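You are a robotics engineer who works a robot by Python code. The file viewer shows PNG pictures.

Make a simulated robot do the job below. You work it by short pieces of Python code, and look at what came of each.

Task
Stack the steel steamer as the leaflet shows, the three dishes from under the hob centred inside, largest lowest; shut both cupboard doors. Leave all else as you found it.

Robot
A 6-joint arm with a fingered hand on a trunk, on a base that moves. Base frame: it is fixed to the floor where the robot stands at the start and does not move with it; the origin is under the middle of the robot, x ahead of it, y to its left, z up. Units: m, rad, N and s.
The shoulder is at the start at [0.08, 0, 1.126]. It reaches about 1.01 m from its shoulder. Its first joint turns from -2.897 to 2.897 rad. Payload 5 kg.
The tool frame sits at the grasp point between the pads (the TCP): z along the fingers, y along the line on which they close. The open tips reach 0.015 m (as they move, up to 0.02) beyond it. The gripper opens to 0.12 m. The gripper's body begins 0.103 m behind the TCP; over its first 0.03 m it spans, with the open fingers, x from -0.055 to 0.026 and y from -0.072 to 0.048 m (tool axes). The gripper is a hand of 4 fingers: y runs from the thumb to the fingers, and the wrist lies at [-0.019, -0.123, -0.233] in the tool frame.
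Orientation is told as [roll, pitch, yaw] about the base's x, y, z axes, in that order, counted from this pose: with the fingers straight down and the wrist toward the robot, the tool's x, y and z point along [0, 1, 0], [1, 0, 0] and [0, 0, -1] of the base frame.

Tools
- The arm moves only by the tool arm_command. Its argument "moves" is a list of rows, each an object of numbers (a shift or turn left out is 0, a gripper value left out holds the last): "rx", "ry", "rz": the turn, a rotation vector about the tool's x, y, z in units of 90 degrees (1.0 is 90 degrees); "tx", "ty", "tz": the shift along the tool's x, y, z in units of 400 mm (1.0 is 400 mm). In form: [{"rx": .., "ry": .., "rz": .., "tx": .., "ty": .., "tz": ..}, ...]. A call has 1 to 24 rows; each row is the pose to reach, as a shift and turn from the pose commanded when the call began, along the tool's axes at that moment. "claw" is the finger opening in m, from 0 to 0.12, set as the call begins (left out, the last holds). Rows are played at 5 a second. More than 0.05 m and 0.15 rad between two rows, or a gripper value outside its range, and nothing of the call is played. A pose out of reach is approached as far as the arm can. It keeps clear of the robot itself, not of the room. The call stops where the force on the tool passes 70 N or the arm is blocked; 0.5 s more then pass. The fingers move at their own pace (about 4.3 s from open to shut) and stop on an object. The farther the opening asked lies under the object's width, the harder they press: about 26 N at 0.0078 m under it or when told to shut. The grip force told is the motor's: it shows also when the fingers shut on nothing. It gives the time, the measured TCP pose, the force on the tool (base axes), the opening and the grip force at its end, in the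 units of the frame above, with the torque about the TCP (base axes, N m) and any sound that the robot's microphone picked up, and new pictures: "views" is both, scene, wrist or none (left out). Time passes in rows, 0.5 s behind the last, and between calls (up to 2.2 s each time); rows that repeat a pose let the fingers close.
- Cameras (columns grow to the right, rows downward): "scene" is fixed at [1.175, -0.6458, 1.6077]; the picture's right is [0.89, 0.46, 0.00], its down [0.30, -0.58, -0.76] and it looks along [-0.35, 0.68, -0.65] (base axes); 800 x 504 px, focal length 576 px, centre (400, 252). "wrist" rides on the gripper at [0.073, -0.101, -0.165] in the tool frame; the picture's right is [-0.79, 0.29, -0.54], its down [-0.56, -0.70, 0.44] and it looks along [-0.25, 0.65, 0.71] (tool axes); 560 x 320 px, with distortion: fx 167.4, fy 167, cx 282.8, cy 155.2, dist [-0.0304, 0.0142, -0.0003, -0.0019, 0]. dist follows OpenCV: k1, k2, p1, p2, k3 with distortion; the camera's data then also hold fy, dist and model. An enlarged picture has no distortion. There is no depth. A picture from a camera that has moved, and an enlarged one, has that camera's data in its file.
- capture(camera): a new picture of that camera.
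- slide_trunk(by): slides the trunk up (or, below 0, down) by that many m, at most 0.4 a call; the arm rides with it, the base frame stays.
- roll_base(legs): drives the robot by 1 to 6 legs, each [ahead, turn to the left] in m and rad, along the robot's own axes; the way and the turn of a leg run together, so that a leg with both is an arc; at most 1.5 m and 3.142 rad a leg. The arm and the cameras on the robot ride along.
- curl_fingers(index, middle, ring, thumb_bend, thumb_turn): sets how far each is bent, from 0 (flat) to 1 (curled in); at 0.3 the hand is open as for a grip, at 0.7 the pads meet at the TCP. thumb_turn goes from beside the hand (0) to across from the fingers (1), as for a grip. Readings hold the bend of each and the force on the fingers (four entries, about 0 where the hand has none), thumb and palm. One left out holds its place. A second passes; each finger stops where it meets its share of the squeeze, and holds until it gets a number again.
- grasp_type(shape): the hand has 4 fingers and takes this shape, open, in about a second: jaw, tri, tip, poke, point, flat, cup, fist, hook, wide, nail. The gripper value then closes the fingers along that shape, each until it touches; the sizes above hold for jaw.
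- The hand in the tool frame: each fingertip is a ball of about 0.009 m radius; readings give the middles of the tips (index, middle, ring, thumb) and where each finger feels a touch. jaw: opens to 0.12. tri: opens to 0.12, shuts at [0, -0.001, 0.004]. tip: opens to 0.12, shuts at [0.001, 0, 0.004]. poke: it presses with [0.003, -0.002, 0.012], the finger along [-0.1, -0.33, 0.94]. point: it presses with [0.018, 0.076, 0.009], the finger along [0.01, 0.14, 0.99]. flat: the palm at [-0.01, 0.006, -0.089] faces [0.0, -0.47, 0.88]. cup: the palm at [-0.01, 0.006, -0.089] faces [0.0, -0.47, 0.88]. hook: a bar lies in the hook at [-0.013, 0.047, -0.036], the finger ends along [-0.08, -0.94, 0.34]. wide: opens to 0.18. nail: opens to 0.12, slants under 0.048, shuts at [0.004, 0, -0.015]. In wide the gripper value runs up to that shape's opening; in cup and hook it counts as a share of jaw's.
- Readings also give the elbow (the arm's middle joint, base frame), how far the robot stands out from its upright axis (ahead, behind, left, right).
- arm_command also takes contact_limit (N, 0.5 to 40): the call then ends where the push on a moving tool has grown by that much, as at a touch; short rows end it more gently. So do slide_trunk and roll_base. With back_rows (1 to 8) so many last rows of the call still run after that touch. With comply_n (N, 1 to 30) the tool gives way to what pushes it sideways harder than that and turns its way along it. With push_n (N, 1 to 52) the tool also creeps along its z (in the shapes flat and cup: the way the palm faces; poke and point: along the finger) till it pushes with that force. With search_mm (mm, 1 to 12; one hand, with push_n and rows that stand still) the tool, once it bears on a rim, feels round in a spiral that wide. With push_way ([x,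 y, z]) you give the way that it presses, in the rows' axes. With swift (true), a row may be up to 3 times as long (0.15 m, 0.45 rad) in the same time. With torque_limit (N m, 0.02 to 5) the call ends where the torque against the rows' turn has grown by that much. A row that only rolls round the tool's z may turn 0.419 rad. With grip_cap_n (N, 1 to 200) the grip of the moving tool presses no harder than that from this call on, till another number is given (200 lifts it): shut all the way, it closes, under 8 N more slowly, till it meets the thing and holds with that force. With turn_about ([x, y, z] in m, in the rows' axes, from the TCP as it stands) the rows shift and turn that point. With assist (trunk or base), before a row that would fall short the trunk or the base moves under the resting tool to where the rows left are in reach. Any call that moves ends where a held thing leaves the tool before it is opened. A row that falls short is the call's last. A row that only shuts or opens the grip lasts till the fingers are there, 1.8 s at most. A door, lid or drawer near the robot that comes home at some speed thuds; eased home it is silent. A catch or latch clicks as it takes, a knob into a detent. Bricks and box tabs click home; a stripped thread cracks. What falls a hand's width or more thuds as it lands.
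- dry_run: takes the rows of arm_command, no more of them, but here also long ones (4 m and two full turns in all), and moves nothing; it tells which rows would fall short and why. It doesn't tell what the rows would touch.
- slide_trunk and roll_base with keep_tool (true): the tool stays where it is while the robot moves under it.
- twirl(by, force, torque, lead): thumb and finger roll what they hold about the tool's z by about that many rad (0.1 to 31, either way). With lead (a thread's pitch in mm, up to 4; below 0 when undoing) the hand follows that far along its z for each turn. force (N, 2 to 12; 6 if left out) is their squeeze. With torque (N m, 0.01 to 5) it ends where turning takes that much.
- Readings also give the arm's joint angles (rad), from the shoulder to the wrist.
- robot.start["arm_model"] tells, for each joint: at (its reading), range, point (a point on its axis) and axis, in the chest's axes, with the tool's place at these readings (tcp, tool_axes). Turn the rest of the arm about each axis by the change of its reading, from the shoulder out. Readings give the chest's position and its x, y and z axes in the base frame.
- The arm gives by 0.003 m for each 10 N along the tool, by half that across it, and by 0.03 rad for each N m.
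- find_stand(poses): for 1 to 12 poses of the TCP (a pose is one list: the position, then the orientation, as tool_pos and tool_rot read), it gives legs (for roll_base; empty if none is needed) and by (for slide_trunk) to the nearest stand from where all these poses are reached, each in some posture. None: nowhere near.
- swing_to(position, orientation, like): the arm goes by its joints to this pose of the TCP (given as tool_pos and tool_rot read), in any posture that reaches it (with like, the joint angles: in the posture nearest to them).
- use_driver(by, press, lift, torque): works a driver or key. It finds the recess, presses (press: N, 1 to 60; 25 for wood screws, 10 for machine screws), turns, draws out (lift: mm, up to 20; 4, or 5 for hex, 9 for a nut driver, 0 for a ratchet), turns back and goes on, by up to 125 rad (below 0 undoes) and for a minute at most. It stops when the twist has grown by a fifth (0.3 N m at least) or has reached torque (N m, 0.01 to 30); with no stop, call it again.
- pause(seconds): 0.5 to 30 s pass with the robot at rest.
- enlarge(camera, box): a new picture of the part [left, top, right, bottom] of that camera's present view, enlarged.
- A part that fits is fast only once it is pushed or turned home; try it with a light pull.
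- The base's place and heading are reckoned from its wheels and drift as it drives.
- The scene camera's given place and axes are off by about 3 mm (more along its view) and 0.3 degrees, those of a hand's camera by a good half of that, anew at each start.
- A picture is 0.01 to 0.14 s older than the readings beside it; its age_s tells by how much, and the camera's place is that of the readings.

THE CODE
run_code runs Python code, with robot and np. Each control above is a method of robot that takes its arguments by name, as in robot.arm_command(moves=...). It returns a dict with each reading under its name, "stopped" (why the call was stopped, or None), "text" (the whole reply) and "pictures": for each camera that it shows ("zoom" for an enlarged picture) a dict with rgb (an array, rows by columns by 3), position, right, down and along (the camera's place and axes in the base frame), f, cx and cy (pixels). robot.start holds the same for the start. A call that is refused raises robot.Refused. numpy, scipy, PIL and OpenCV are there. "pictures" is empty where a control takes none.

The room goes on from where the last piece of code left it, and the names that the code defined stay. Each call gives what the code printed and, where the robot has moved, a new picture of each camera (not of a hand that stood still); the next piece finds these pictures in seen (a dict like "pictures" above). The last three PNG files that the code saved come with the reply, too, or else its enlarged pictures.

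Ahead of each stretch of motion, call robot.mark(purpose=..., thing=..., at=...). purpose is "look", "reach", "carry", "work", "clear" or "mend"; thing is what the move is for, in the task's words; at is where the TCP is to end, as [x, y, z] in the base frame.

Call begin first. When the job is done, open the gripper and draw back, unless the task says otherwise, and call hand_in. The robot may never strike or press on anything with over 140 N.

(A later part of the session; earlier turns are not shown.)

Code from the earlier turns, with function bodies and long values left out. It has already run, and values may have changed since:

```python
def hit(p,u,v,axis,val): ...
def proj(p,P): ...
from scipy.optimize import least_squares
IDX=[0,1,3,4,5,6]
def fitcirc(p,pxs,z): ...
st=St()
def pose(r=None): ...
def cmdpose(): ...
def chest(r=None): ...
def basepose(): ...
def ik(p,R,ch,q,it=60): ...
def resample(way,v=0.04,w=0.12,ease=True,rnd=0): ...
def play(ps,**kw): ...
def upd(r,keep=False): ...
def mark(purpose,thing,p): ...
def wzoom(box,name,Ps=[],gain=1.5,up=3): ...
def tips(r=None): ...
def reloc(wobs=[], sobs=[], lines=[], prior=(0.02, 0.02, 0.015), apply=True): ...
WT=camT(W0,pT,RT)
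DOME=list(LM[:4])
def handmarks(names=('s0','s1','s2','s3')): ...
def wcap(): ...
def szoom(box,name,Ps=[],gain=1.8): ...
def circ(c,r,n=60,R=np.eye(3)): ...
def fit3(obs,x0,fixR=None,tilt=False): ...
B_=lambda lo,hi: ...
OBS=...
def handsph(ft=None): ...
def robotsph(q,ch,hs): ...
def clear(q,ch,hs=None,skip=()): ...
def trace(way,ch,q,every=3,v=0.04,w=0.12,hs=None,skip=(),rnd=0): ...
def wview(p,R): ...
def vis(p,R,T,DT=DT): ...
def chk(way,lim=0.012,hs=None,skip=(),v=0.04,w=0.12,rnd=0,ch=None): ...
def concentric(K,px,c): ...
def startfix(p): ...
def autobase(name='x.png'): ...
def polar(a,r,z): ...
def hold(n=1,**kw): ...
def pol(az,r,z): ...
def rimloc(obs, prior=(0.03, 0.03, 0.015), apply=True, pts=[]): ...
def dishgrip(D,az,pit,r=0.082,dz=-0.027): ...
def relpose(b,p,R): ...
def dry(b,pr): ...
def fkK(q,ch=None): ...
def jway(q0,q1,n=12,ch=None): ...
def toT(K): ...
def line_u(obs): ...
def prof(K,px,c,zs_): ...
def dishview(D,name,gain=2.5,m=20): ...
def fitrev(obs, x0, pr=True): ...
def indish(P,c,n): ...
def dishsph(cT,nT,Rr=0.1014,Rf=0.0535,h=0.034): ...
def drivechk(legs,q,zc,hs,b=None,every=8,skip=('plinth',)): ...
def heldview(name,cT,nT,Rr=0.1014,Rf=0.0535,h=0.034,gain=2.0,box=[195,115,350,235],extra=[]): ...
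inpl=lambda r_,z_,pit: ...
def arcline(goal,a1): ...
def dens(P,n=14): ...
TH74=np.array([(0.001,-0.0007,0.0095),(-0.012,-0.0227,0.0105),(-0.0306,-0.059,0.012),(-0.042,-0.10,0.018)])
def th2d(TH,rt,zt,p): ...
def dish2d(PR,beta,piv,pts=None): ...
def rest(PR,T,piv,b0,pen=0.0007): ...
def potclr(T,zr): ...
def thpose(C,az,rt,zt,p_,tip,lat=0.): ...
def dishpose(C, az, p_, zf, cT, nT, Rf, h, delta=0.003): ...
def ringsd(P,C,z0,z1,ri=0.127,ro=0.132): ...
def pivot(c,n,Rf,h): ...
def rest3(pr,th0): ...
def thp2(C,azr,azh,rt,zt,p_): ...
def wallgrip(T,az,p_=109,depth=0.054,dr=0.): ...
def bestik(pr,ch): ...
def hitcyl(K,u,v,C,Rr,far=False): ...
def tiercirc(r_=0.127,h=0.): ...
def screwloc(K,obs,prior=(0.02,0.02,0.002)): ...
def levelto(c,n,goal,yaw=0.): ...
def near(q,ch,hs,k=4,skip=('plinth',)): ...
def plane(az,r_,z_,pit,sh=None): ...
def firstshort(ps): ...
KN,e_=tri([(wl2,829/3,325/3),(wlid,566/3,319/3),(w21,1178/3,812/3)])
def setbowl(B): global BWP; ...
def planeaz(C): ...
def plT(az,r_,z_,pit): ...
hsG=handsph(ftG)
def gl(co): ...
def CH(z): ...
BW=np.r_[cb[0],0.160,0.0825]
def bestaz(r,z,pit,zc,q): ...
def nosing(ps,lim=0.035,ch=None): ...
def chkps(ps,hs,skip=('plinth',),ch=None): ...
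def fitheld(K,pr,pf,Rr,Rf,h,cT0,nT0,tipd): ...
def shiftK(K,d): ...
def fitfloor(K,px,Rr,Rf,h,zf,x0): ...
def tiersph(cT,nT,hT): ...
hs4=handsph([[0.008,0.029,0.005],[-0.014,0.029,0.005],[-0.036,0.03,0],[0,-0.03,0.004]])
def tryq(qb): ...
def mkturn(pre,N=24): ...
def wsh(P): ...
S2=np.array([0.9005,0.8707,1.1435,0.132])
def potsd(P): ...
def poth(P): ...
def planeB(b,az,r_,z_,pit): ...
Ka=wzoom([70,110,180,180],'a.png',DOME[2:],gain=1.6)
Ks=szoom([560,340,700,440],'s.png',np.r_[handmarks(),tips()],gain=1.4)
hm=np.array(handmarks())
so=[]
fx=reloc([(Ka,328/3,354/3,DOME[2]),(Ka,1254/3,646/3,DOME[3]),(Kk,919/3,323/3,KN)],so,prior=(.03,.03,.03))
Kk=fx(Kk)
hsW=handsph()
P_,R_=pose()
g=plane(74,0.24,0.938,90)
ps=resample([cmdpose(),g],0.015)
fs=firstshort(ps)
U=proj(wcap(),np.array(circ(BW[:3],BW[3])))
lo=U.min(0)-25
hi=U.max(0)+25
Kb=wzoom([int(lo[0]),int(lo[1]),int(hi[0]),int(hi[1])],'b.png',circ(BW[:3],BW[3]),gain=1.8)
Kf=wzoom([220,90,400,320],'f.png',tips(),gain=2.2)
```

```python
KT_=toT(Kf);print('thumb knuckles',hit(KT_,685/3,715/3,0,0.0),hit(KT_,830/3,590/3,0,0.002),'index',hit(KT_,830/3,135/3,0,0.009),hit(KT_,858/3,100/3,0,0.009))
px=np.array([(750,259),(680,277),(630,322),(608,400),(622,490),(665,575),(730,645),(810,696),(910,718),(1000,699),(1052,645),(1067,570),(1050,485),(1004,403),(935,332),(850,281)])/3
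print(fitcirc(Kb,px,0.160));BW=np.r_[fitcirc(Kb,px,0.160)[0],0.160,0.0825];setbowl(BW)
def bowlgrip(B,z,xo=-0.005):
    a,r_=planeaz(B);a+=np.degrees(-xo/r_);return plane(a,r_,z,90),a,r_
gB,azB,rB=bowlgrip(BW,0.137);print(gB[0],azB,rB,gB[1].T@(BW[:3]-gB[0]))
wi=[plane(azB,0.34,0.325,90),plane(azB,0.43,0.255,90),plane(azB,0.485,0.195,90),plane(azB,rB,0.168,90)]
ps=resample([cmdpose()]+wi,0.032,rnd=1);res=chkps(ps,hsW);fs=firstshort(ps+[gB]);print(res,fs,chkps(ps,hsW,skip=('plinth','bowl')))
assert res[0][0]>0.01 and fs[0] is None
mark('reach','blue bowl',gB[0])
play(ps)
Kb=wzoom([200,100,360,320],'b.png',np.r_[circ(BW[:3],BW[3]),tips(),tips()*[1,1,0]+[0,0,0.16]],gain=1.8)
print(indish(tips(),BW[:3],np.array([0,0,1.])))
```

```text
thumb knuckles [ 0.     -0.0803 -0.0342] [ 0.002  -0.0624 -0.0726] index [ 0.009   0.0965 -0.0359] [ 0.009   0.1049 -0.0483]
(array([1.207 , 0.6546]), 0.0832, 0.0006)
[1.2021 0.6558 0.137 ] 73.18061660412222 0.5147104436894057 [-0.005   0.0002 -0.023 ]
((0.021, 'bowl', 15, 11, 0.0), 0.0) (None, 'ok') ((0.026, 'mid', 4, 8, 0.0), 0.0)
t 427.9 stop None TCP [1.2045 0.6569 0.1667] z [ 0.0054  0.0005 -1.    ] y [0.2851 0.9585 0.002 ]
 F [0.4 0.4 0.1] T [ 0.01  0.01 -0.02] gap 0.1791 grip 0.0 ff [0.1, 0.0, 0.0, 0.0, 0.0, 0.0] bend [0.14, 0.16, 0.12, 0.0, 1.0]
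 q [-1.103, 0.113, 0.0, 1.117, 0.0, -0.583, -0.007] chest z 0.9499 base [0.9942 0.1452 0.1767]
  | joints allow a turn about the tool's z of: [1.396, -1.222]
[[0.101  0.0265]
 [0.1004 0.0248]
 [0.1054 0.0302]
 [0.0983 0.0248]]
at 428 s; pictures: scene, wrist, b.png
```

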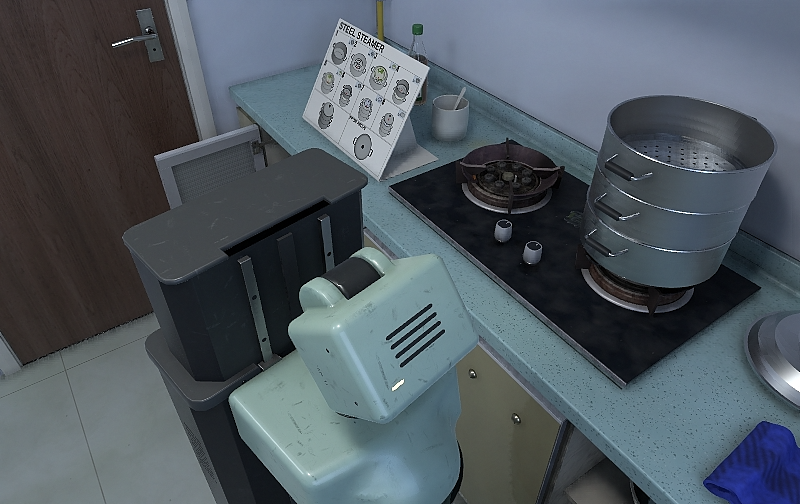

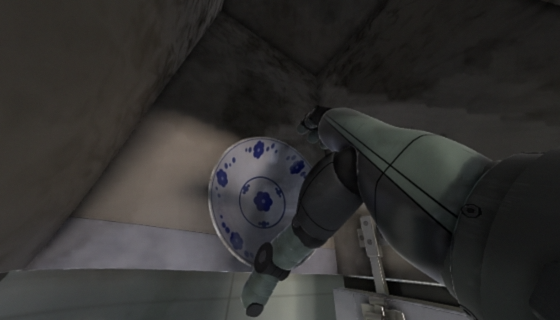

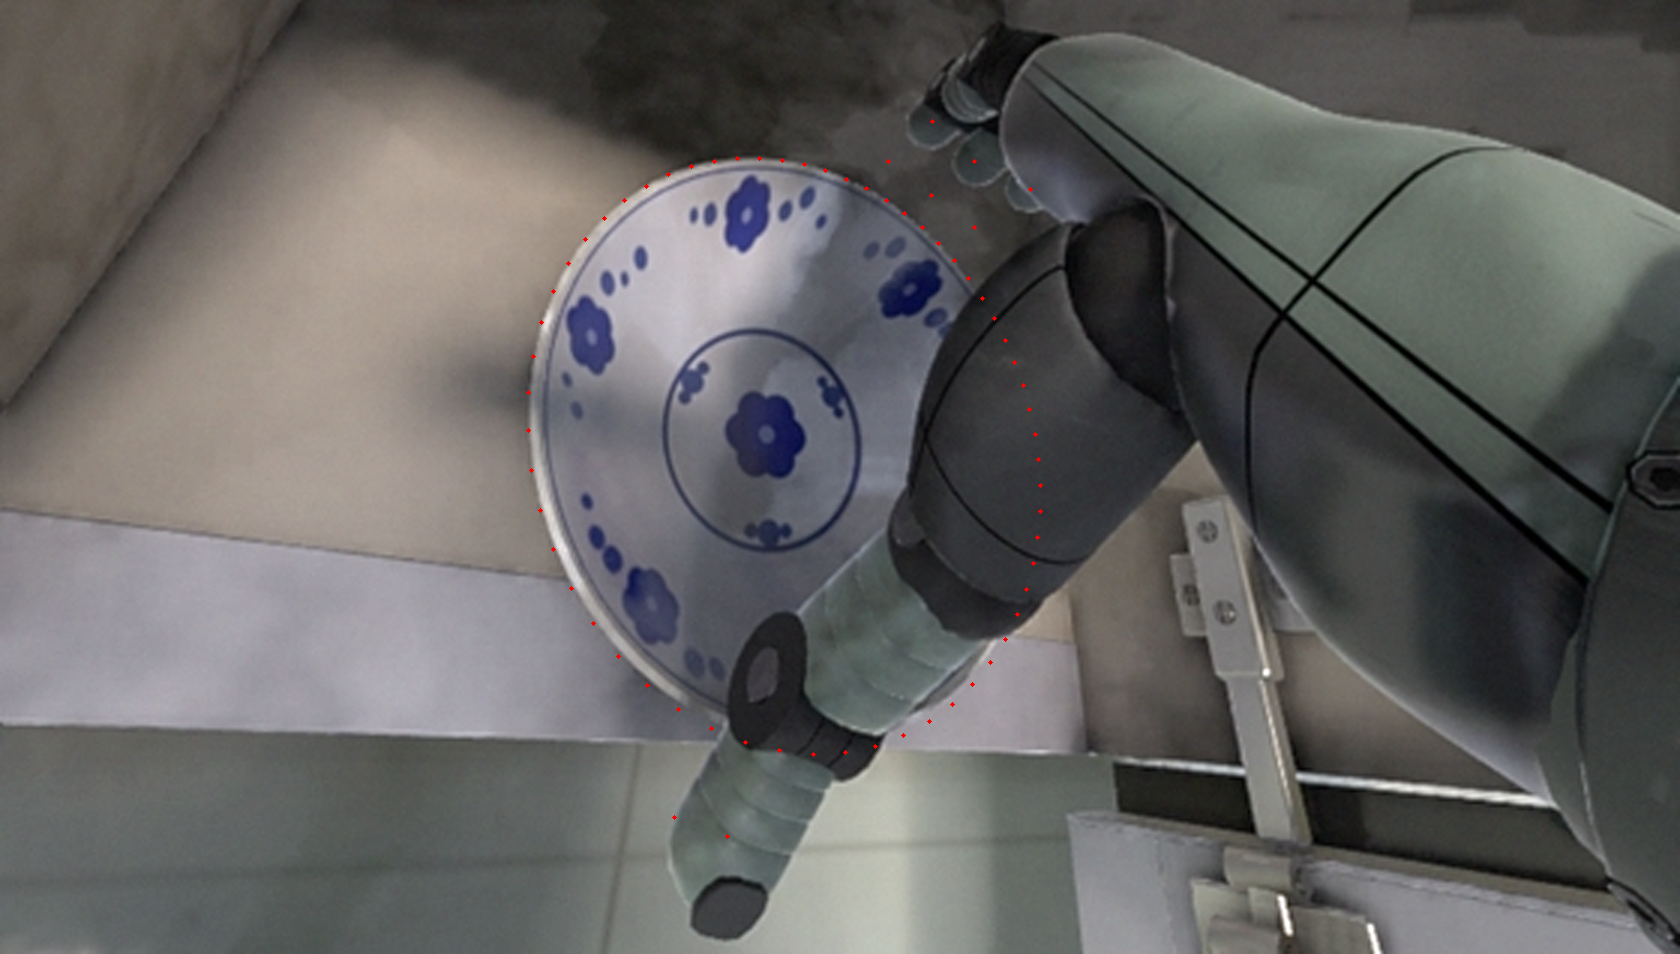

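```python
print(WT['position'],[np.round(hit(WT,u,v,0,0.0),4) for u,v in ((268.5,236.5),(256,255),(295,222))])
px=np.array([(750,156),(670,174),(600,220),(550,300),(529,400),(537,500),(575,590),(630,662),(700,716),(830,171),(905,214),(965,277),(940,702),(985,655)])/3
print(fitcirc(Kb,px,0.160),fitcirc(Kb,px,0.157));cb,nb=fitrev([(Kb,px,0.0825,0)],[1.207,0.655,0.16,0,0])
print(fit3([(Kb,px)],[1.207,0.655,0.16,0.0825],fixR=0.0825))
q=np.array(st.r['joint angles'])
for zc in (0.95,0.90):
  for pit in (60,65,70,75):
    a,r_=planeaz(BW);g=dishgrip(BW,a,pit,0.070,0.135-BW[2]);q2,er=ik(*g,CH(zc),q);g0=dishgrip(BW,a,pit,0.10,0.150-BW[2]);q3,e3=ik(*g0,CH(zc),q2)
    print(zc,pit,np.round(q2[IDX],2),round(er,3),near(q2,CH(zc),hsG,3),near(q3,CH(zc),hsG,1), firstshort(resample([cmdpose(),g0,g],0.02)) if zc==0.95 else '')
```

```text
[ 0.0749 -0.1013 -0.1629] [array([ 0.    , -0.0549, -0.0031]), array([ 0.    , -0.0717,  0.0102]), array([ 0.    , -0.0465, -0.0434])]
(array([1.206 , 0.6553]), 0.0817, 0.0003) (array([1.2078, 0.6566]), 0.0831, 0.0003)
centre [1.2072 0.6559 0.1579] tilt 0.6 toward -84 rms mm 0.22 sd [0.0002 0.0002 0.0005 0.0093 0.0061]
fit [1.207  0.656  0.1581 0.0825] rms mm 0.31
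[1.207  0.656  0.1581 0.0825]
0.95 60 [-1.1  -0.08  0.92 -0.    0.34  0.  ] 0.0 ([(0.003, 'bowl', 25), (0.07, 'hingeC', 19), (0.082, 'mid', 4)], 'base', -0.028) ([(0.012, 'bowl', 25)], 'base', -0.031) (4, "would fall short: row 5, 6, 7, 8 (row 5: the arm would meet the robot's body; short by 0.011 m and 0.052 rad; no clear posture reaches the last pose f")
0.95 65 [-1.1  -0.1   1.01 -0.    0.17  0.  ] 0.0 ([(0.002, 'bowl', 24), (0.069, 'hingeC', 19), (0.074, 'mid', 4)], 'base', -0.013) ([(0.012, 'bowl', 25)], 'base', -0.016) (5, "would fall short: row 6, 7, 8 (row 6: the arm would meet the robot's body; short by 0.008 m and 0.035 rad; no clear posture reaches the last pose from")
0.95 70 [-1.1  -0.1   1.07 -0.    0.02  0.  ] 0.0 ([(-0.001, 'bowl', 24), (0.065, 'mid', 4), (0.067, 'hingeC', 18)], 'base', -0.001) ([(0.012, 'bowl', 25)], 'base', -0.002) (None, 'ok')
0.95 75 [-1.1  -0.08  1.12  0.   -0.13 -0.  ] 0.0 ([(-0.003, 'bowl', 24), (0.055, 'mid', 4), (0.065, 'hingeC', 18)], 'base', 0.015) ([(0.011, 'bowl', 20)], 'base', 0.011) (None, 'ok')
0.9 60 [-1.1  -0.19  1.22 -0.    0.14  0.  ] 0.0 ([(0.003, 'bowl', 25), (0.07, 'hingeC', 19), (0.082, 'mid', 4)], 'base', -0.028) ([(0.012, 'bowl', 25)], 'base', -0.031) 
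0.9 65 [-1.1  -0.19  1.28  0.   -0.01 -0.  ] 0.0 ([(0.002, 'bowl', 24), (0.069, 'hingeC', 19), (0.074, 'mid', 4)], 'base', -0.013) ([(0.012, 'bowl', 25)], 'base', -0.016) 
0.9 70 [-1.1  -0.18  1.33  0.   -0.16 -0.  ] 0.0 ([(-0.001, 'bowl', 24), (0.065, 'mid', 4), (0.067, 'hingeC', 18)], 'base', -0.001) ([(0.012, 'bowl', 25)], 'base', -0.002) 
0.9 75 [-1.1  -0.16  1.37  0.   -0.3  -0.  ] 0.0 ([(-0.003, 'bowl', 24), (0.055, 'mid', 4), (0.065, 'hingeC', 18)], 'base', 0.015) ([(0.011, 'bowl', 20)], 'base', 0.011)
at 428 s; pictures: scene, wrist
```

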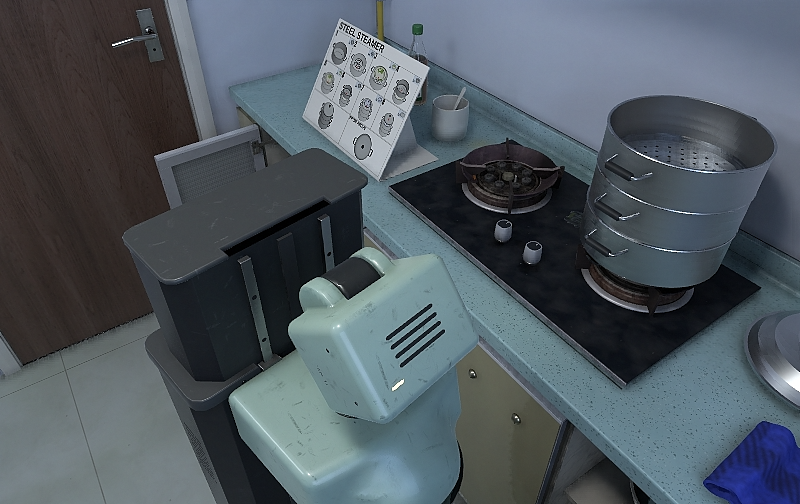

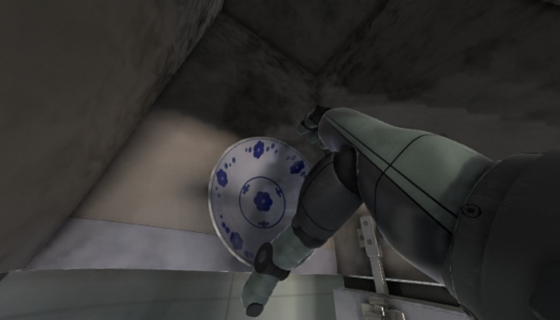

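```python
BW=np.array([1.207,0.656,0.159,0.0825]);setbowl(BW);azB,rB=planeaz(BW)
TH76=np.array([0.001,0.001,-0.0005])
preB=thpose(BW,azB,0.099,0.152,74,TH76);gB=thpose(BW,azB,0.0745,0.1345,70,TH76)
PB_=np.array([(0.039,-0.044),(0.039,-0.040),(0.049,-0.0325),(0.060,-0.024),(0.070,-0.016),(0.077,-0.009),(0.0825,-0.002),(0.0825,0.0)])
Dd=dens(PB_)+[0,BW[2]];T_=th2d(TH74,0.0745,0.1345,70);d_=np.linalg.norm(Dd[:,None]-T_[None,:,:2],axis=2)-T_[None,:,2];print('tip gap',d_[:,0].min(),'rim gap',d_[-15:].min())
q=trace([cmdpose(),preB,thpose(BW,azB,0.088,0.138,71.5,TH76),gB],CH(0.89),st.r['joint angles'],2,v=0.02,hs=hs4,skip=('plinth','bowl'))
mark('reach','blue bowl',gB[0])
upd(robot.slide_trunk(by=-0.06,keep_tool=True))
ps=resample([cmdpose(),preB],0.014,0.05);fs=firstshort(ps+resample([preB,thpose(BW,azB,0.088,0.138,71.5,TH76),gB],0.01));print(fs);assert fs[0] is None
play(ps,claw=0.08)
upd(robot.curl_fingers(index=.42,middle=.42,ring=.42,thumb_bend=.76,thumb_turn=1),keep=True)
print(st.r['fingertips'],indish(tips(),BW[:3],np.array([0,0,1.])))
Kb=dishview(BW,'b.png',gain=1.8,m=20)
```

```text
tip gap -5.142813944449508e-05 rim gap 0.002001266071209505
0 [1.202 0.656 0.168] q [-1.1   0.05  1.38  0.   -0.79 -0.  ] e 0.0 wr [1.19 0.53 0.4 ] (0.035, 'mid', 4)
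2 [1.195 0.626 0.163] q [-1.1  -0.06  1.46  0.   -0.66 -0.  ] e 0.0 wr [1.17 0.48 0.38] (0.027, 'mid', 4)
4 [1.185 0.588 0.156] q [-1.1  -0.19  1.51  0.   -0.47 -0.  ] e 0.0 wr [1.15 0.42 0.36] (0.03, 'base', 4)
6 [1.18  0.566 0.143] q [-1.09 -0.26  1.47  0.01 -0.25 -0.02] e 0.0 wr [1.14 0.38 0.33] (-0.009, 'base', 4)
8 [1.186 0.584 0.134] q [-1.09 -0.22  1.37  0.02 -0.16 -0.02] e 0.0 wr [1.15 0.39 0.31] (-0.016, 'base', 4)
  min clearance (-0.021, 'base', 4, 7)
t 429.4 stop None TCP [1.2033 0.6563 0.1673] z [ 0.0059  0.0024 -1.    ] y [0.2851 0.9585 0.004 ]
 F [ 0.6  0.7 -0.4] T [ 0.01  0.01 -0.02] gap 0.1791 grip 0.1 ff [0.1, 0.0, 0.0, 0.0, 0.0, 0.0] bend [0.14, 0.16, 0.12, 0.0, 1.0]
 q [-1.103, 0.052, 0.0, 1.379, -0.002, -0.782, -0.007] chest z 0.8909 base [0.9942 0.1452 0.1767]
(11, "would fall short: row 12, 13, 14 (row 12: the arm would meet the robot's body; short by 0.005 m and 0.017 rad; no clear posture reaches the last pose ")
Traceback (most recent call last):
  File "code230", line 9, in <module>
    ps=resample([cmdpose(),preB],0.014,0.05);fs=firstshort(ps+resample([preB,thpose(BW,azB,0.088,0.138,71.5,TH76),gB],0.01));print(fs);assert fs[0] is None
                                                                                                                                              ^^^^^^^^^^^^^
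AssertionError
at 429 s; pictures: scene, wrist
```

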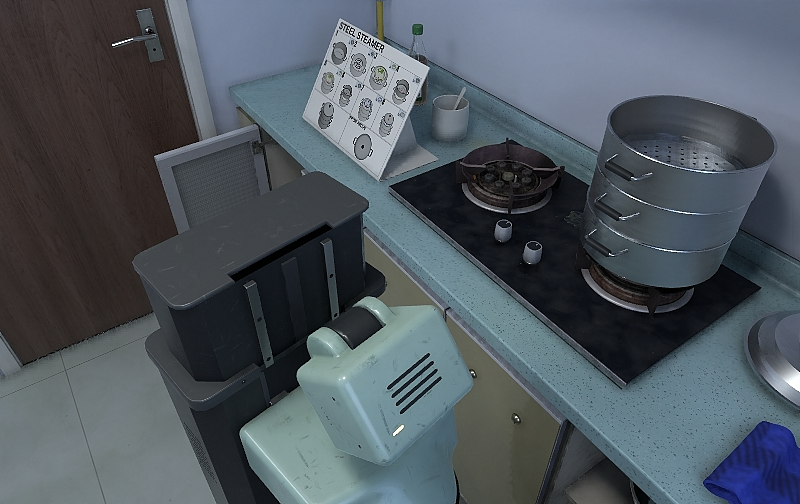

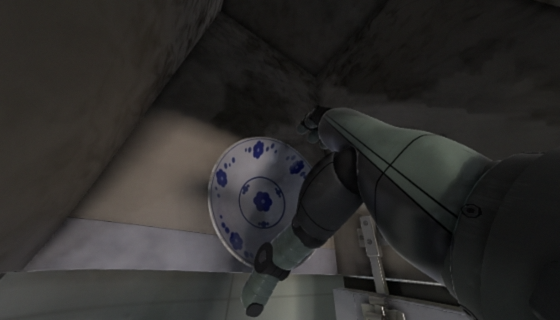

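```python
for da,pit in ((0,73),(0,75),(-6,71),(-10,70),(-10,68),(-15,68),(-20,66)):
    a=azB+da;pr_=thpose(BW,a,0.099,0.152,pit+4,TH76);mi=thpose(BW,a,0.088,0.138,pit+2.5,TH76);g=thpose(BW,a,0.0745,0.1345,pit,TH76)
    ps=resample([cmdpose(),pr_],0.014,0.04)+resample([pr_,mi,g],0.008,0.02);q=np.array(st.r['joint angles'])
    for x in ps: q,er=ik(*x,chest(),q)
    print(da,pit,len(ps),np.round(q[IDX],2),chkps(ps,hs4,skip=('plinth','bowl'))[0],near(q,chest(),hs4,2,('plinth','bowl')),firstshort(ps)[0])
```

```text
0 73 15 [-1.09 -0.21  1.39  0.03 -0.24 -0.03] (-0.008, 'base', 4, 12, 0.0) ([(0.071, 'hingeC', 18), (0.072, 'mid', 4)], 'base', -0.008) None
0 75 15 [-1.09 -0.2   1.4   0.02 -0.3  -0.02] (-0.002, 'base', 4, 13, 0.0001) ([(0.068, 'mid', 4), (0.071, 'hingeC', 18)], 'base', -0.001) None
-6 71 15 [-1.2  -0.21  1.37 -0.73 -0.26  0.84] (-0.006, 'base', 4, 11, 0.0) ([(0.056, 'mid', 4), (0.077, 'hingeC', 18)], 'base', -0.004) 14
-10 70 16 [-1.28 -0.2   1.35 -1.03 -0.35  1.2 ] (-0.01, 'base', 0, 12, 0.0) ([(0.046, 'mid', 4), (0.082, 'hingeC', 18)], 'base', -0.008) 13
-10 68 17 [-1.29 -0.21  1.33 -1.19 -0.34  1.37] (-0.017, 'base', 0, 13, 0.0) ([(0.05, 'mid', 4), (0.083, 'hingeC', 18)], 'base', -0.014) 12
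-15 68 18 [-1.38 -0.19  1.32 -1.24 -0.49  1.5 ] (-0.016, 'base', 0, 14, 0.0) ([(0.034, 'mid', 4), (0.088, 'hingeC', 18)], 'base', -0.013) 14
-20 66 20 [-1.47 -0.16  1.26 -1.33 -0.64  1.68] (-0.019, 'base', 0, 16, 0.0) ([(0.02, 'mid', 4), (0.094, 'hingeC', 19)], 'base', -0.015) 15
at 429 s; pictures: scene, wrist
```

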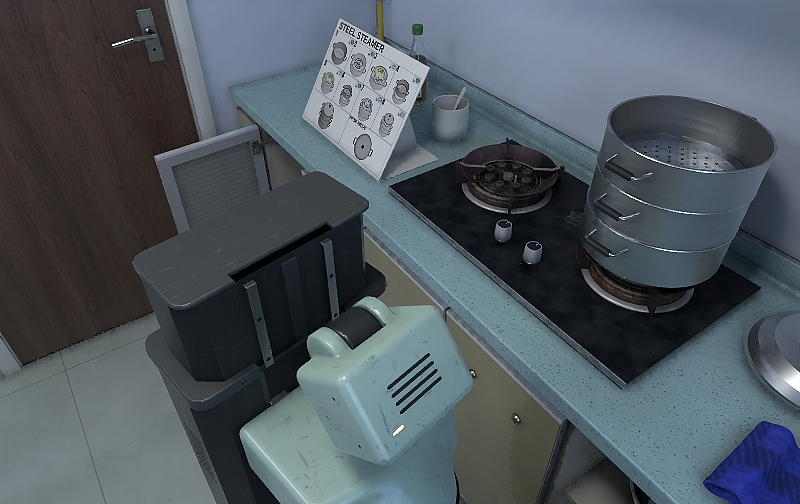

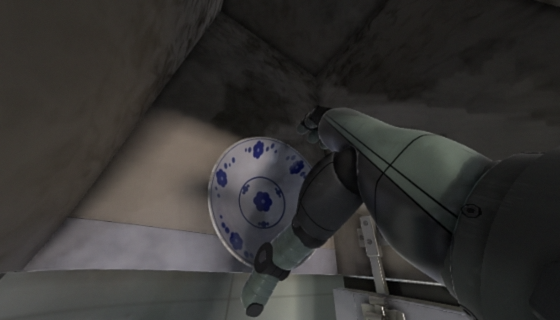

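```python
preB=thpose(BW,azB,0.100,0.153,77,TH76);miB=thpose(BW,azB,0.088,0.138,75.5,TH76);gB=thpose(BW,azB,0.0745,0.1345,73,TH76)
play(resample([cmdpose(),preB],0.014,0.05),claw=0.08)
upd(robot.curl_fingers(index=.42,middle=.42,ring=.42,thumb_bend=.76,thumb_turn=1),keep=True)
print(st.r['fingertips'],indish(tips(),BW[:3],np.array([0,0,1.])))
Kb=dishview(BW,'b.png',gain=1.8,m=20)
```

```text
t 431.6 stop None TCP [1.1784 0.5616 0.1526] z [ 0.0694  0.2182 -0.9734] y [0.2952 0.9276 0.229 ]
 F [ 0.2 -0.7 -1. ] T [-0.02 -0.   -0.01] gap 0.0825 grip 4.2 ff [0.0, 0.0, 0.0, 0.0, 0.1, 0.1] bend [0.43, 0.43, 0.43, 0.42, 0.99]
 q [-1.093, -0.269, 0.0, 1.543, 0.002, -0.398, 0.0] chest z 0.8909 base [0.9942 0.1452 0.1767]
  | joints allow a turn about the tool's z of: [0.0, 0.0]
t 432.6 stop None TCP [1.1784 0.5618 0.1527] z [ 0.0691  0.2172 -0.9737] y [0.2952 0.9278 0.228 ]
 F [0.5 0.5 0.2] T [0. 0. 0.] gap 0.0336 grip 0.0 ff [0.0, 0.0, 0.0, 0.1, 0.1, 0.1] bend [0.42, 0.42, 0.42, 0.77, 1.0]
 q [-1.093, -0.267, 0.0, 1.543, 0.002, -0.401, 0.0] chest z 0.8909 base [0.9942 0.1452 0.1767]
  | mean force: [0.11, 0.12, 0.02]
[[0.0079, 0.0508, 0.0048], [-0.0138, 0.0517, 0.0037], [-0.0349, 0.0523, 0.0003], [0.0032, 0.003, -0.0018]] [[ 0.0483  0.0006]
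 [ 0.0496  0.0019]
 [ 0.0597  0.0053]
 [ 0.096  -0.0039]]
at 433 s; pictures: scene, wrist, b.png
```

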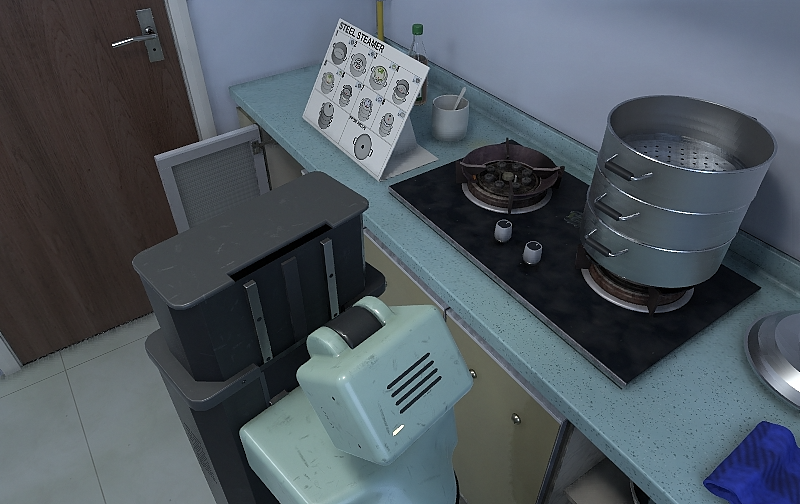

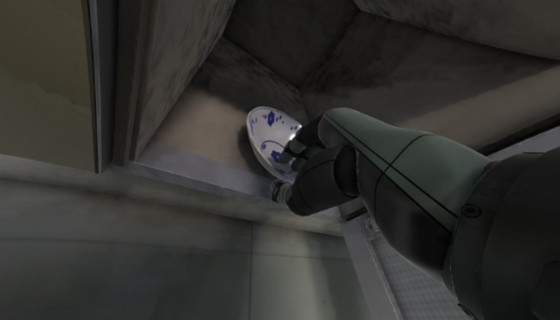

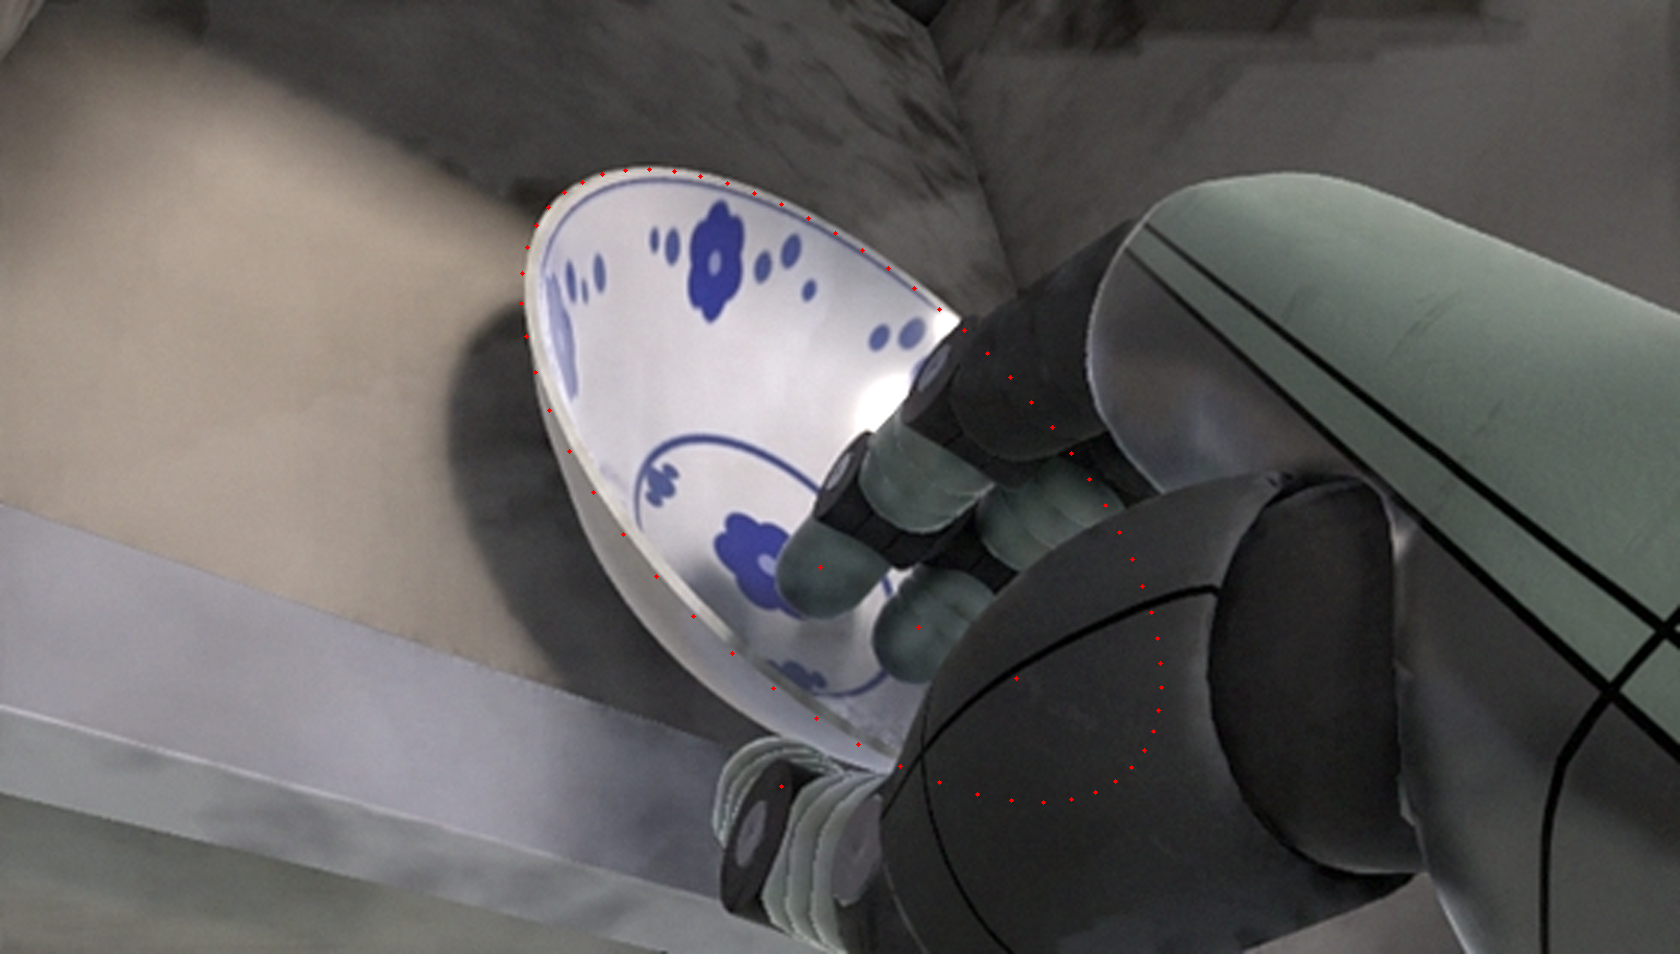

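```python
play(resample([cmdpose(),miB,gB],0.008,0.03))
print(st.r['fingertips'],indish(tips(),BW[:3],np.array([0,0,1.])))
upd(robot.curl_fingers(index=.63,middle=.63,ring=.60),keep=True)
print(st.r['fingertips'],indish(tips(),BW[:3],np.array([0,0,1.])))
Kb=dishview(BW,'b.png',gain=1.8,m=20)
```

```text
t 434.3 stop None TCP [1.1847 0.5847 0.133 ] z [ 0.0851  0.275  -0.9577] y [0.2895 0.9129 0.2879]
 F [-0.  -0.4 -1.4] T [-0.    0.02  0.  ] gap 0.0313 grip 0.2 ff [0.0, 0.0, 0.0, 0.0, 1.0, 0.0] bend [0.42, 0.42, 0.42, 0.76, 1.0]
 q [-1.096, -0.206, 0.0, 1.396, -0.009, -0.25, 0.012] chest z 0.8909 base [0.9942 0.1452 0.1767]
  | touch: [-, -, -, [0.0023, 0.0137, -0.0066]]
  | joints allow a turn about the tool's z of: [0.0, 0.0]
[[0.0079, 0.0508, 0.0048], [-0.0138, 0.0517, 0.0037], [-0.0349, 0.0523, 0.0003], [0.0028, 0.0045, -0.0033]] [[ 0.0258 -0.016 ]
 [ 0.0279 -0.0147]
 [ 0.0429 -0.0113]
 [ 0.0714 -0.0215]]
t 435.7 stop None TCP [1.1851 0.5859 0.1367] z [ 0.0904  0.2834 -0.9547] y [0.284  0.9115 0.2974]
 F [0.2 2.  3.3] T [ 0.19 -0.09  0.13] gap 0.0094 grip 8.1 ff [3.8, 4.2, 2.0, 0.0, 6.1, 0.0] bend [0.6, 0.59, 0.59, 0.75, 1.0]
 q [-1.096, -0.208, 0.0, 1.4, -0.009, -0.243, 0.009] chest z 0.891 base [0.9942 0.1452 0.1767]
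  | mean force: [-0.23, 0.75, 1.07]
  | touch: [[0.0089, 0.0173, 0.0098], [-0.0196, 0.022, 0.0154], [-0.0389, 0.0231, 0.0092], [0.0003, 0.0062, -0.0016]]
[[0.0085, 0.0221, 0.0057], [-0.0148, 0.0245, 0.0067], [-0.0363, 0.0253, 0.0012], [0.0006, -0.002, 0.0008]] [[ 0.0514 -0.0212]
 [ 0.0503 -0.0214]
 [ 0.0609 -0.0159]
 [ 0.0751 -0.0237]]
at 436 s; pictures: scene, wrist, b.png
```

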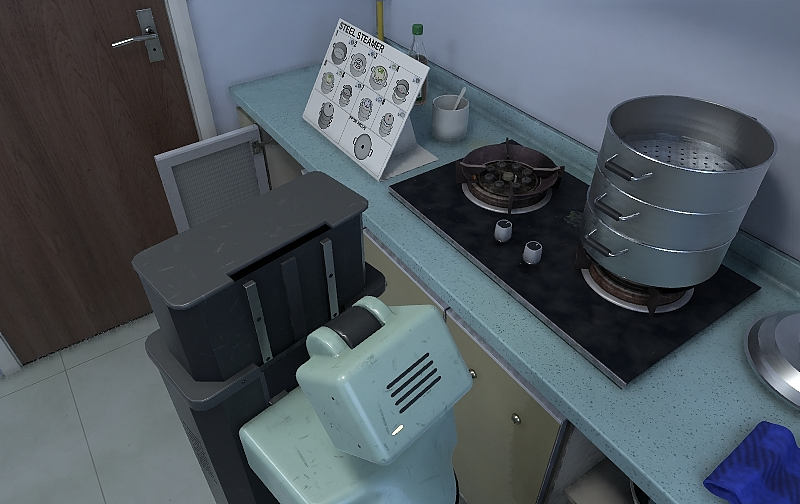

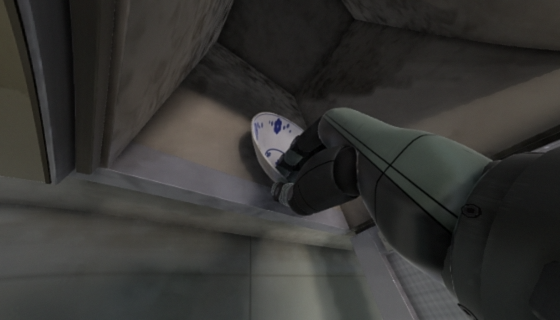

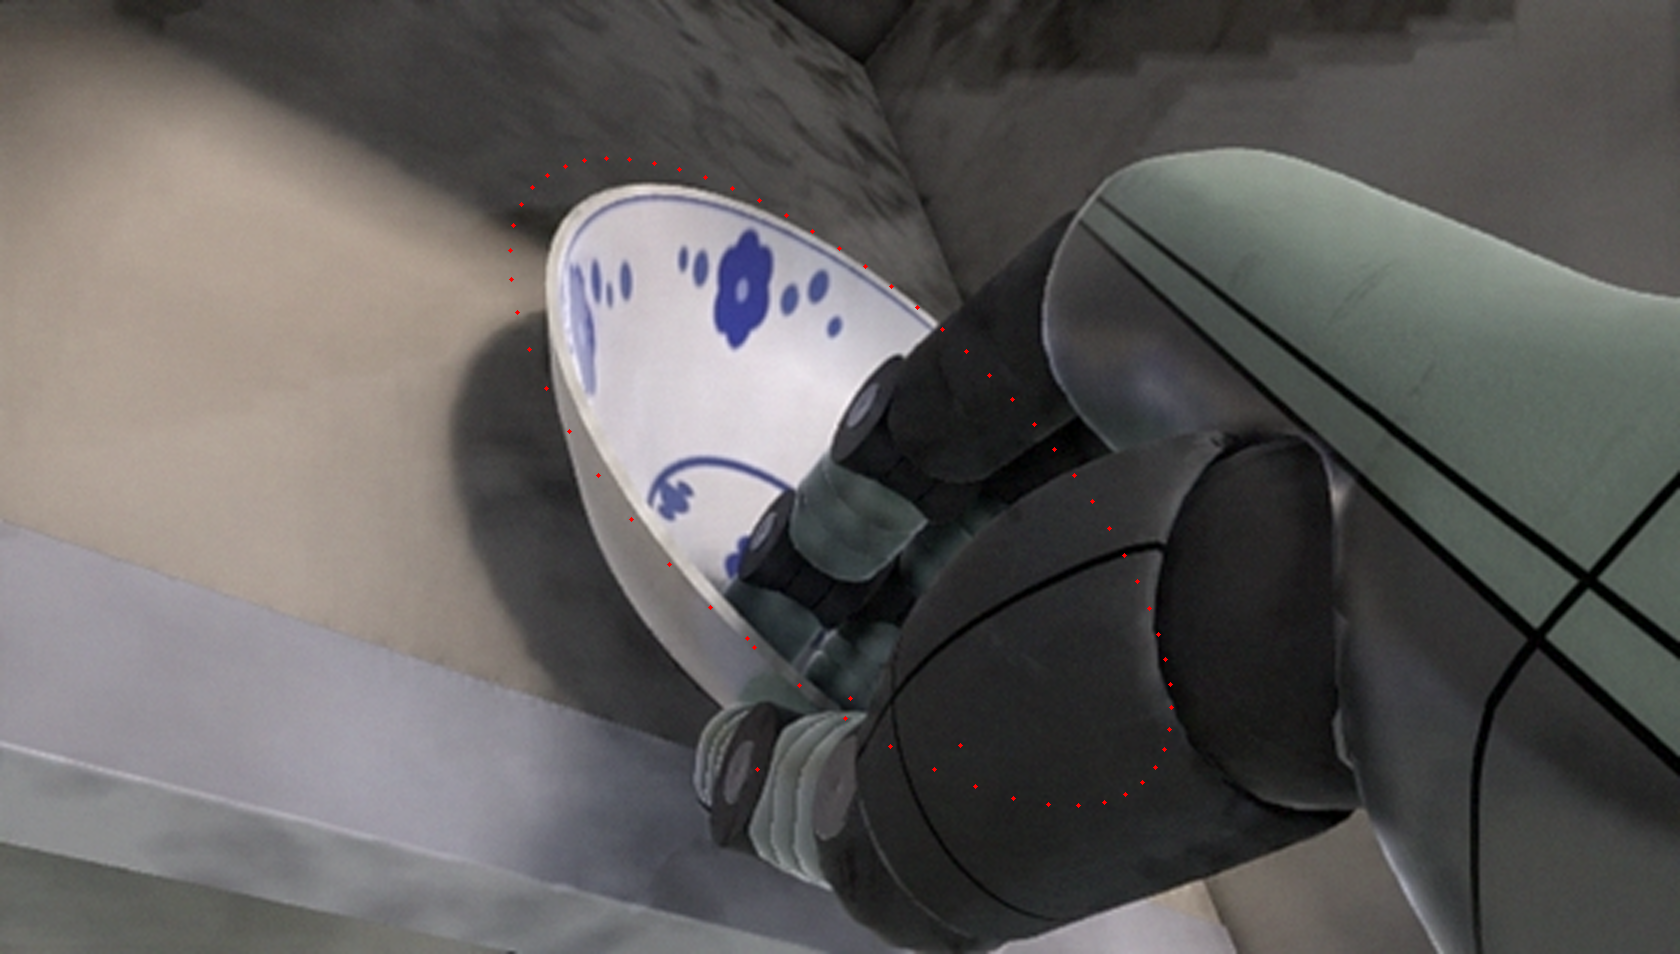

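```python
hold(1,claw=0)
print(st.r['fingertips'])
az_,r_=planeaz(cmdpose()[0])
ps=resample([cmdpose(),plane(az_,r_+0.008,0.17,68),plane(az_,r_+0.015,0.235,62)],0.012,0.05);print(nosing(ps)[1],firstshort(ps),chkps(ps,handsph(),skip=('plinth','bowl')))
assert st.r['gripper_force']>20 and firstshort(ps)[0] is None
mark('carry','blue bowl',[0.912,0.815,1.12])
play(ps)
print(st.r['fingertips'])
Kh=wzoom([195,115,350,235],'h.png',gain=2)
```

```text
t 436.5 stop None TCP [1.1853 0.586  0.1372] z [ 0.0919  0.2919 -0.952 ] y [0.286  0.9081 0.306 ]
 F [-1.1  1.3  5.5] T [ 0.4  -0.21  0.04] gap 0.0126 grip 25.3 ff [13.2, 7.3, 2.5, 0.1, 18.6, 0.1] bend [0.63, 0.62, 0.61, 0.74, 1.0]
 q [-1.096, -0.209, 0.0, 1.398, -0.009, -0.232, 0.009] chest z 0.8909 base [0.9942 0.1452 0.1767]
  | mean force: [1.02, 1.71, 4.38]
  | touch: [[0.0089, 0.0171, 0.0125], [-0.019, 0.0176, 0.0141], [-0.0401, 0.0201, 0.0089], [0.0002, 0.0041, -0.0024]]
  | joints allow a turn about the tool's z of: [0.0, 0.0]
[[0.0073, 0.0186, 0.0048], [-0.0138, 0.021, 0.0041], [-0.0348, 0.0234, -0.0005], [0.0007, -0.0022, 0.0009]]
[-0.24 -0.23 -0.22 -0.21 -0.22 -0.22 -0.22 -0.23 -0.23 -0.23] (None, 'ok') ((-0.006, 'base', 4, 0, 0.0), 0.0001)
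t 439.0 stop None TCP [1.1904 0.5982 0.2347] z [ 0.1387  0.446  -0.8842] y [0.2698 0.842  0.4671]
 F [ 0.8 -0.1 -1.9] T [-0.13  0.05 -0.01] gap 0.0109 grip 25.7 ff [16.3, 1.5, 3.5, 0.0, 21.9, 0.0] bend [0.63, 0.65, 0.62, 0.75, 1.0]
 q [-1.093, -0.311, 0.0, 1.677, -0.007, -0.236, 0.012] chest z 0.8909 base [0.9942 0.1452 0.1767]
  | touch: [[0.0089, 0.0132, 0.0028], [-0.016, 0.0099, 0.0023], [-0.0356, 0.015, -0.0011], [0.0004, 0.0084, 0.0006]]
  | joints allow a turn about the tool's z of: [0.0, 0.0]
[[0.0082, 0.0197, 0.0056], [-0.0131, 0.0178, 0.0042], [-0.0351, 0.0225, 0.0003], [0.0017, 0.0021, -0.0012]]
at 439 s; pictures: scene, wrist, h.png
```

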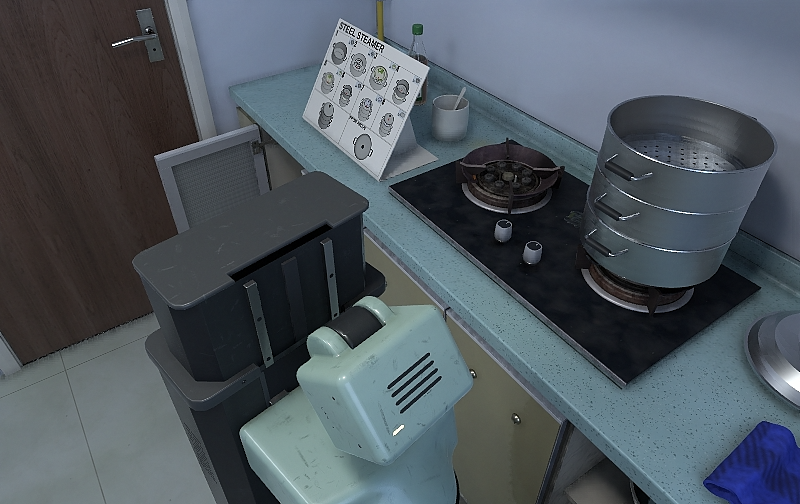

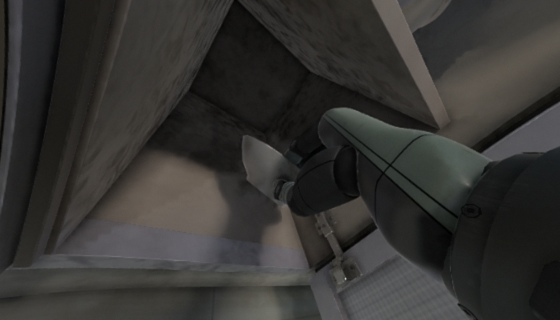

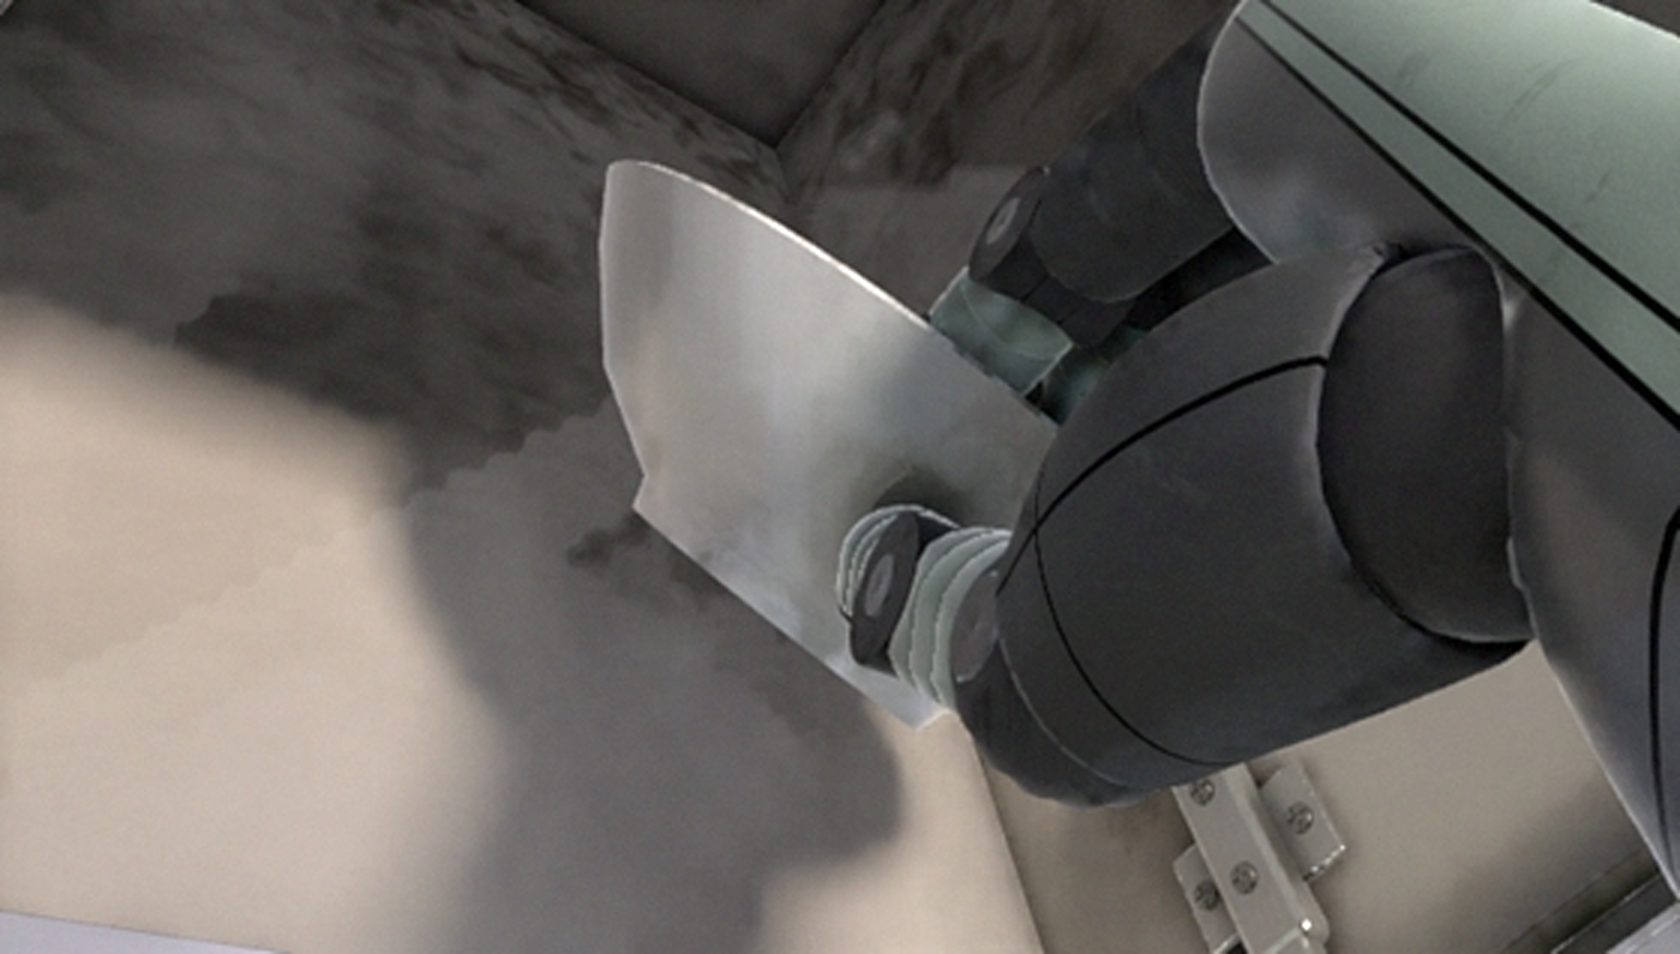

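```python
R3,H3=0.0825,0.045
PIN=np.array([(0.0355,-0.038),(0.047,-0.03),(0.058,-0.0215),(0.068,-0.014),(0.075,-0.007),(0.0825,0)])
def fitbowl(K,pr,pf,x0,rf=None):
    KT=toT(K);ft=np.array(st.r['fingertips']);t=np.linspace(0,2*np.pi,361);PD_=dens(PIN,30)
    def unp(x): n=np.array([x[3],1,x[4]]);return x[:3],n/np.linalg.norm(n)
    def res(x):
        c,n=unp(x);a=np.cross(n,[1,0,0]);a/=np.linalg.norm(a);b=np.cross(n,a);e=[]
        for px,r_,h_ in ((pr,R3,0),(pf,x[5],-H3)):
            U=proj(KT,c+h_*n+r_*(np.outer(np.cos(t),a)+np.outer(np.sin(t),b)));sc_=np.linalg.norm(c-KT['position'])/K['f'];A=U[:-1];D=U[1:]-A
            for w in px:
                tt_=np.clip(((w-A)*D).sum(1)/(D*D).sum(1),0,1);dd=np.linalg.norm(A+tt_[:,None]*D-w,axis=1);i=dd.argmin();e.append(dd[i]*sc_*np.sign(D[i,0]*(w-A[i])[1]-D[i,1]*(w-A[i])[0])/0.0005)
            if h_<0 and len(pf):
                d=(pf[1]-pf[0])/np.linalg.norm(pf[1]-pf[0]);e+=[((U@d).min()-pf[0]@d)*sc_/0.0005,((U@d).max()-pf[1]@d)*sc_/0.0005]
        I=indish(ft,c,n);sd=(I[:,1]-np.interp(I[:,0],PIN[:,0],PIN[:,1]))*0.79
        return np.r_[e,(sd-[0.0075,0.009,0.009,-0.0105])/0.002,(x[5]-(rf or x[5]))/0.0001]
    s=least_squares(res,np.array(x0,float),x_scale=[.01,.01,.01,.1,.1,.01]);c,n=unp(s.x)
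    print('cT',c,'nT',n,'Rf',round(s.x[5],4),'level at',round(np.degrees(np.arctan2(-n[2],n[1])),1),'rms',round(float(np.sqrt(np.mean(s.fun**2))),2),indish(ft,c,n).round(4).tolist());return c,n,s.x
pr=np.array([(607,170),(625,159),(670,168),(730,196),(800,236),(870,281),(930,322),(1000,376),(1055,420)])/3
pf=np.array([(633,509),(917,728),(720,578),(800,641)])/3
cTb,nTb,xb=fitbowl(Kh,pr,pf,[-0.012,0.058,0.04,-0.1,-0.6,0.037]);RF3=xb[5]
hsB=np.r_[handsph(),dishsph(cTb,nTb,R3,RF3,H3)];P_,R_=pose();print((hsB[:,:3]@R_.T+P_).min(0))
Kh=heldview('h.png',cTb,nTb,R3,RF3,H3,gain=2)
OBS.pop('bowl',None)
wo=[plane(73.5,0.41,0.30,66),plane(74,0.33,0.335,72),plane(74,0.245,0.345,78)]
ps=resample([cmdpose()]+wo,0.025,0.07,rnd=1);print(chkps(ps,hsB),firstshort(ps),nosing(ps)[1],(hsB[:,:3]@ps[-1][1].T+ps[-1][0]).max(0))
```

```text
cT [-0.0102  0.0579  0.0403] nT [-0.1248  0.8703 -0.4765] Rf 0.0352 level at 28.7 rms 0.67 [[0.0514, -0.019], [0.0512, -0.0174], [0.0583, -0.0087], [0.0638, -0.0303]]
[1.0659 0.4453 0.1694]
((0.02, 'hingeC', 32, 0, 0.0), 0.0001) (None, 'ok') [-0.28 -0.36 -0.43 -0.5  -0.56 -0.61 -0.65 -0.69 -0.71 -0.72 -0.73 -0.74] [1.2254 0.5185 0.5013]
at 439 s; pictures: scene, wrist, h.png
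```

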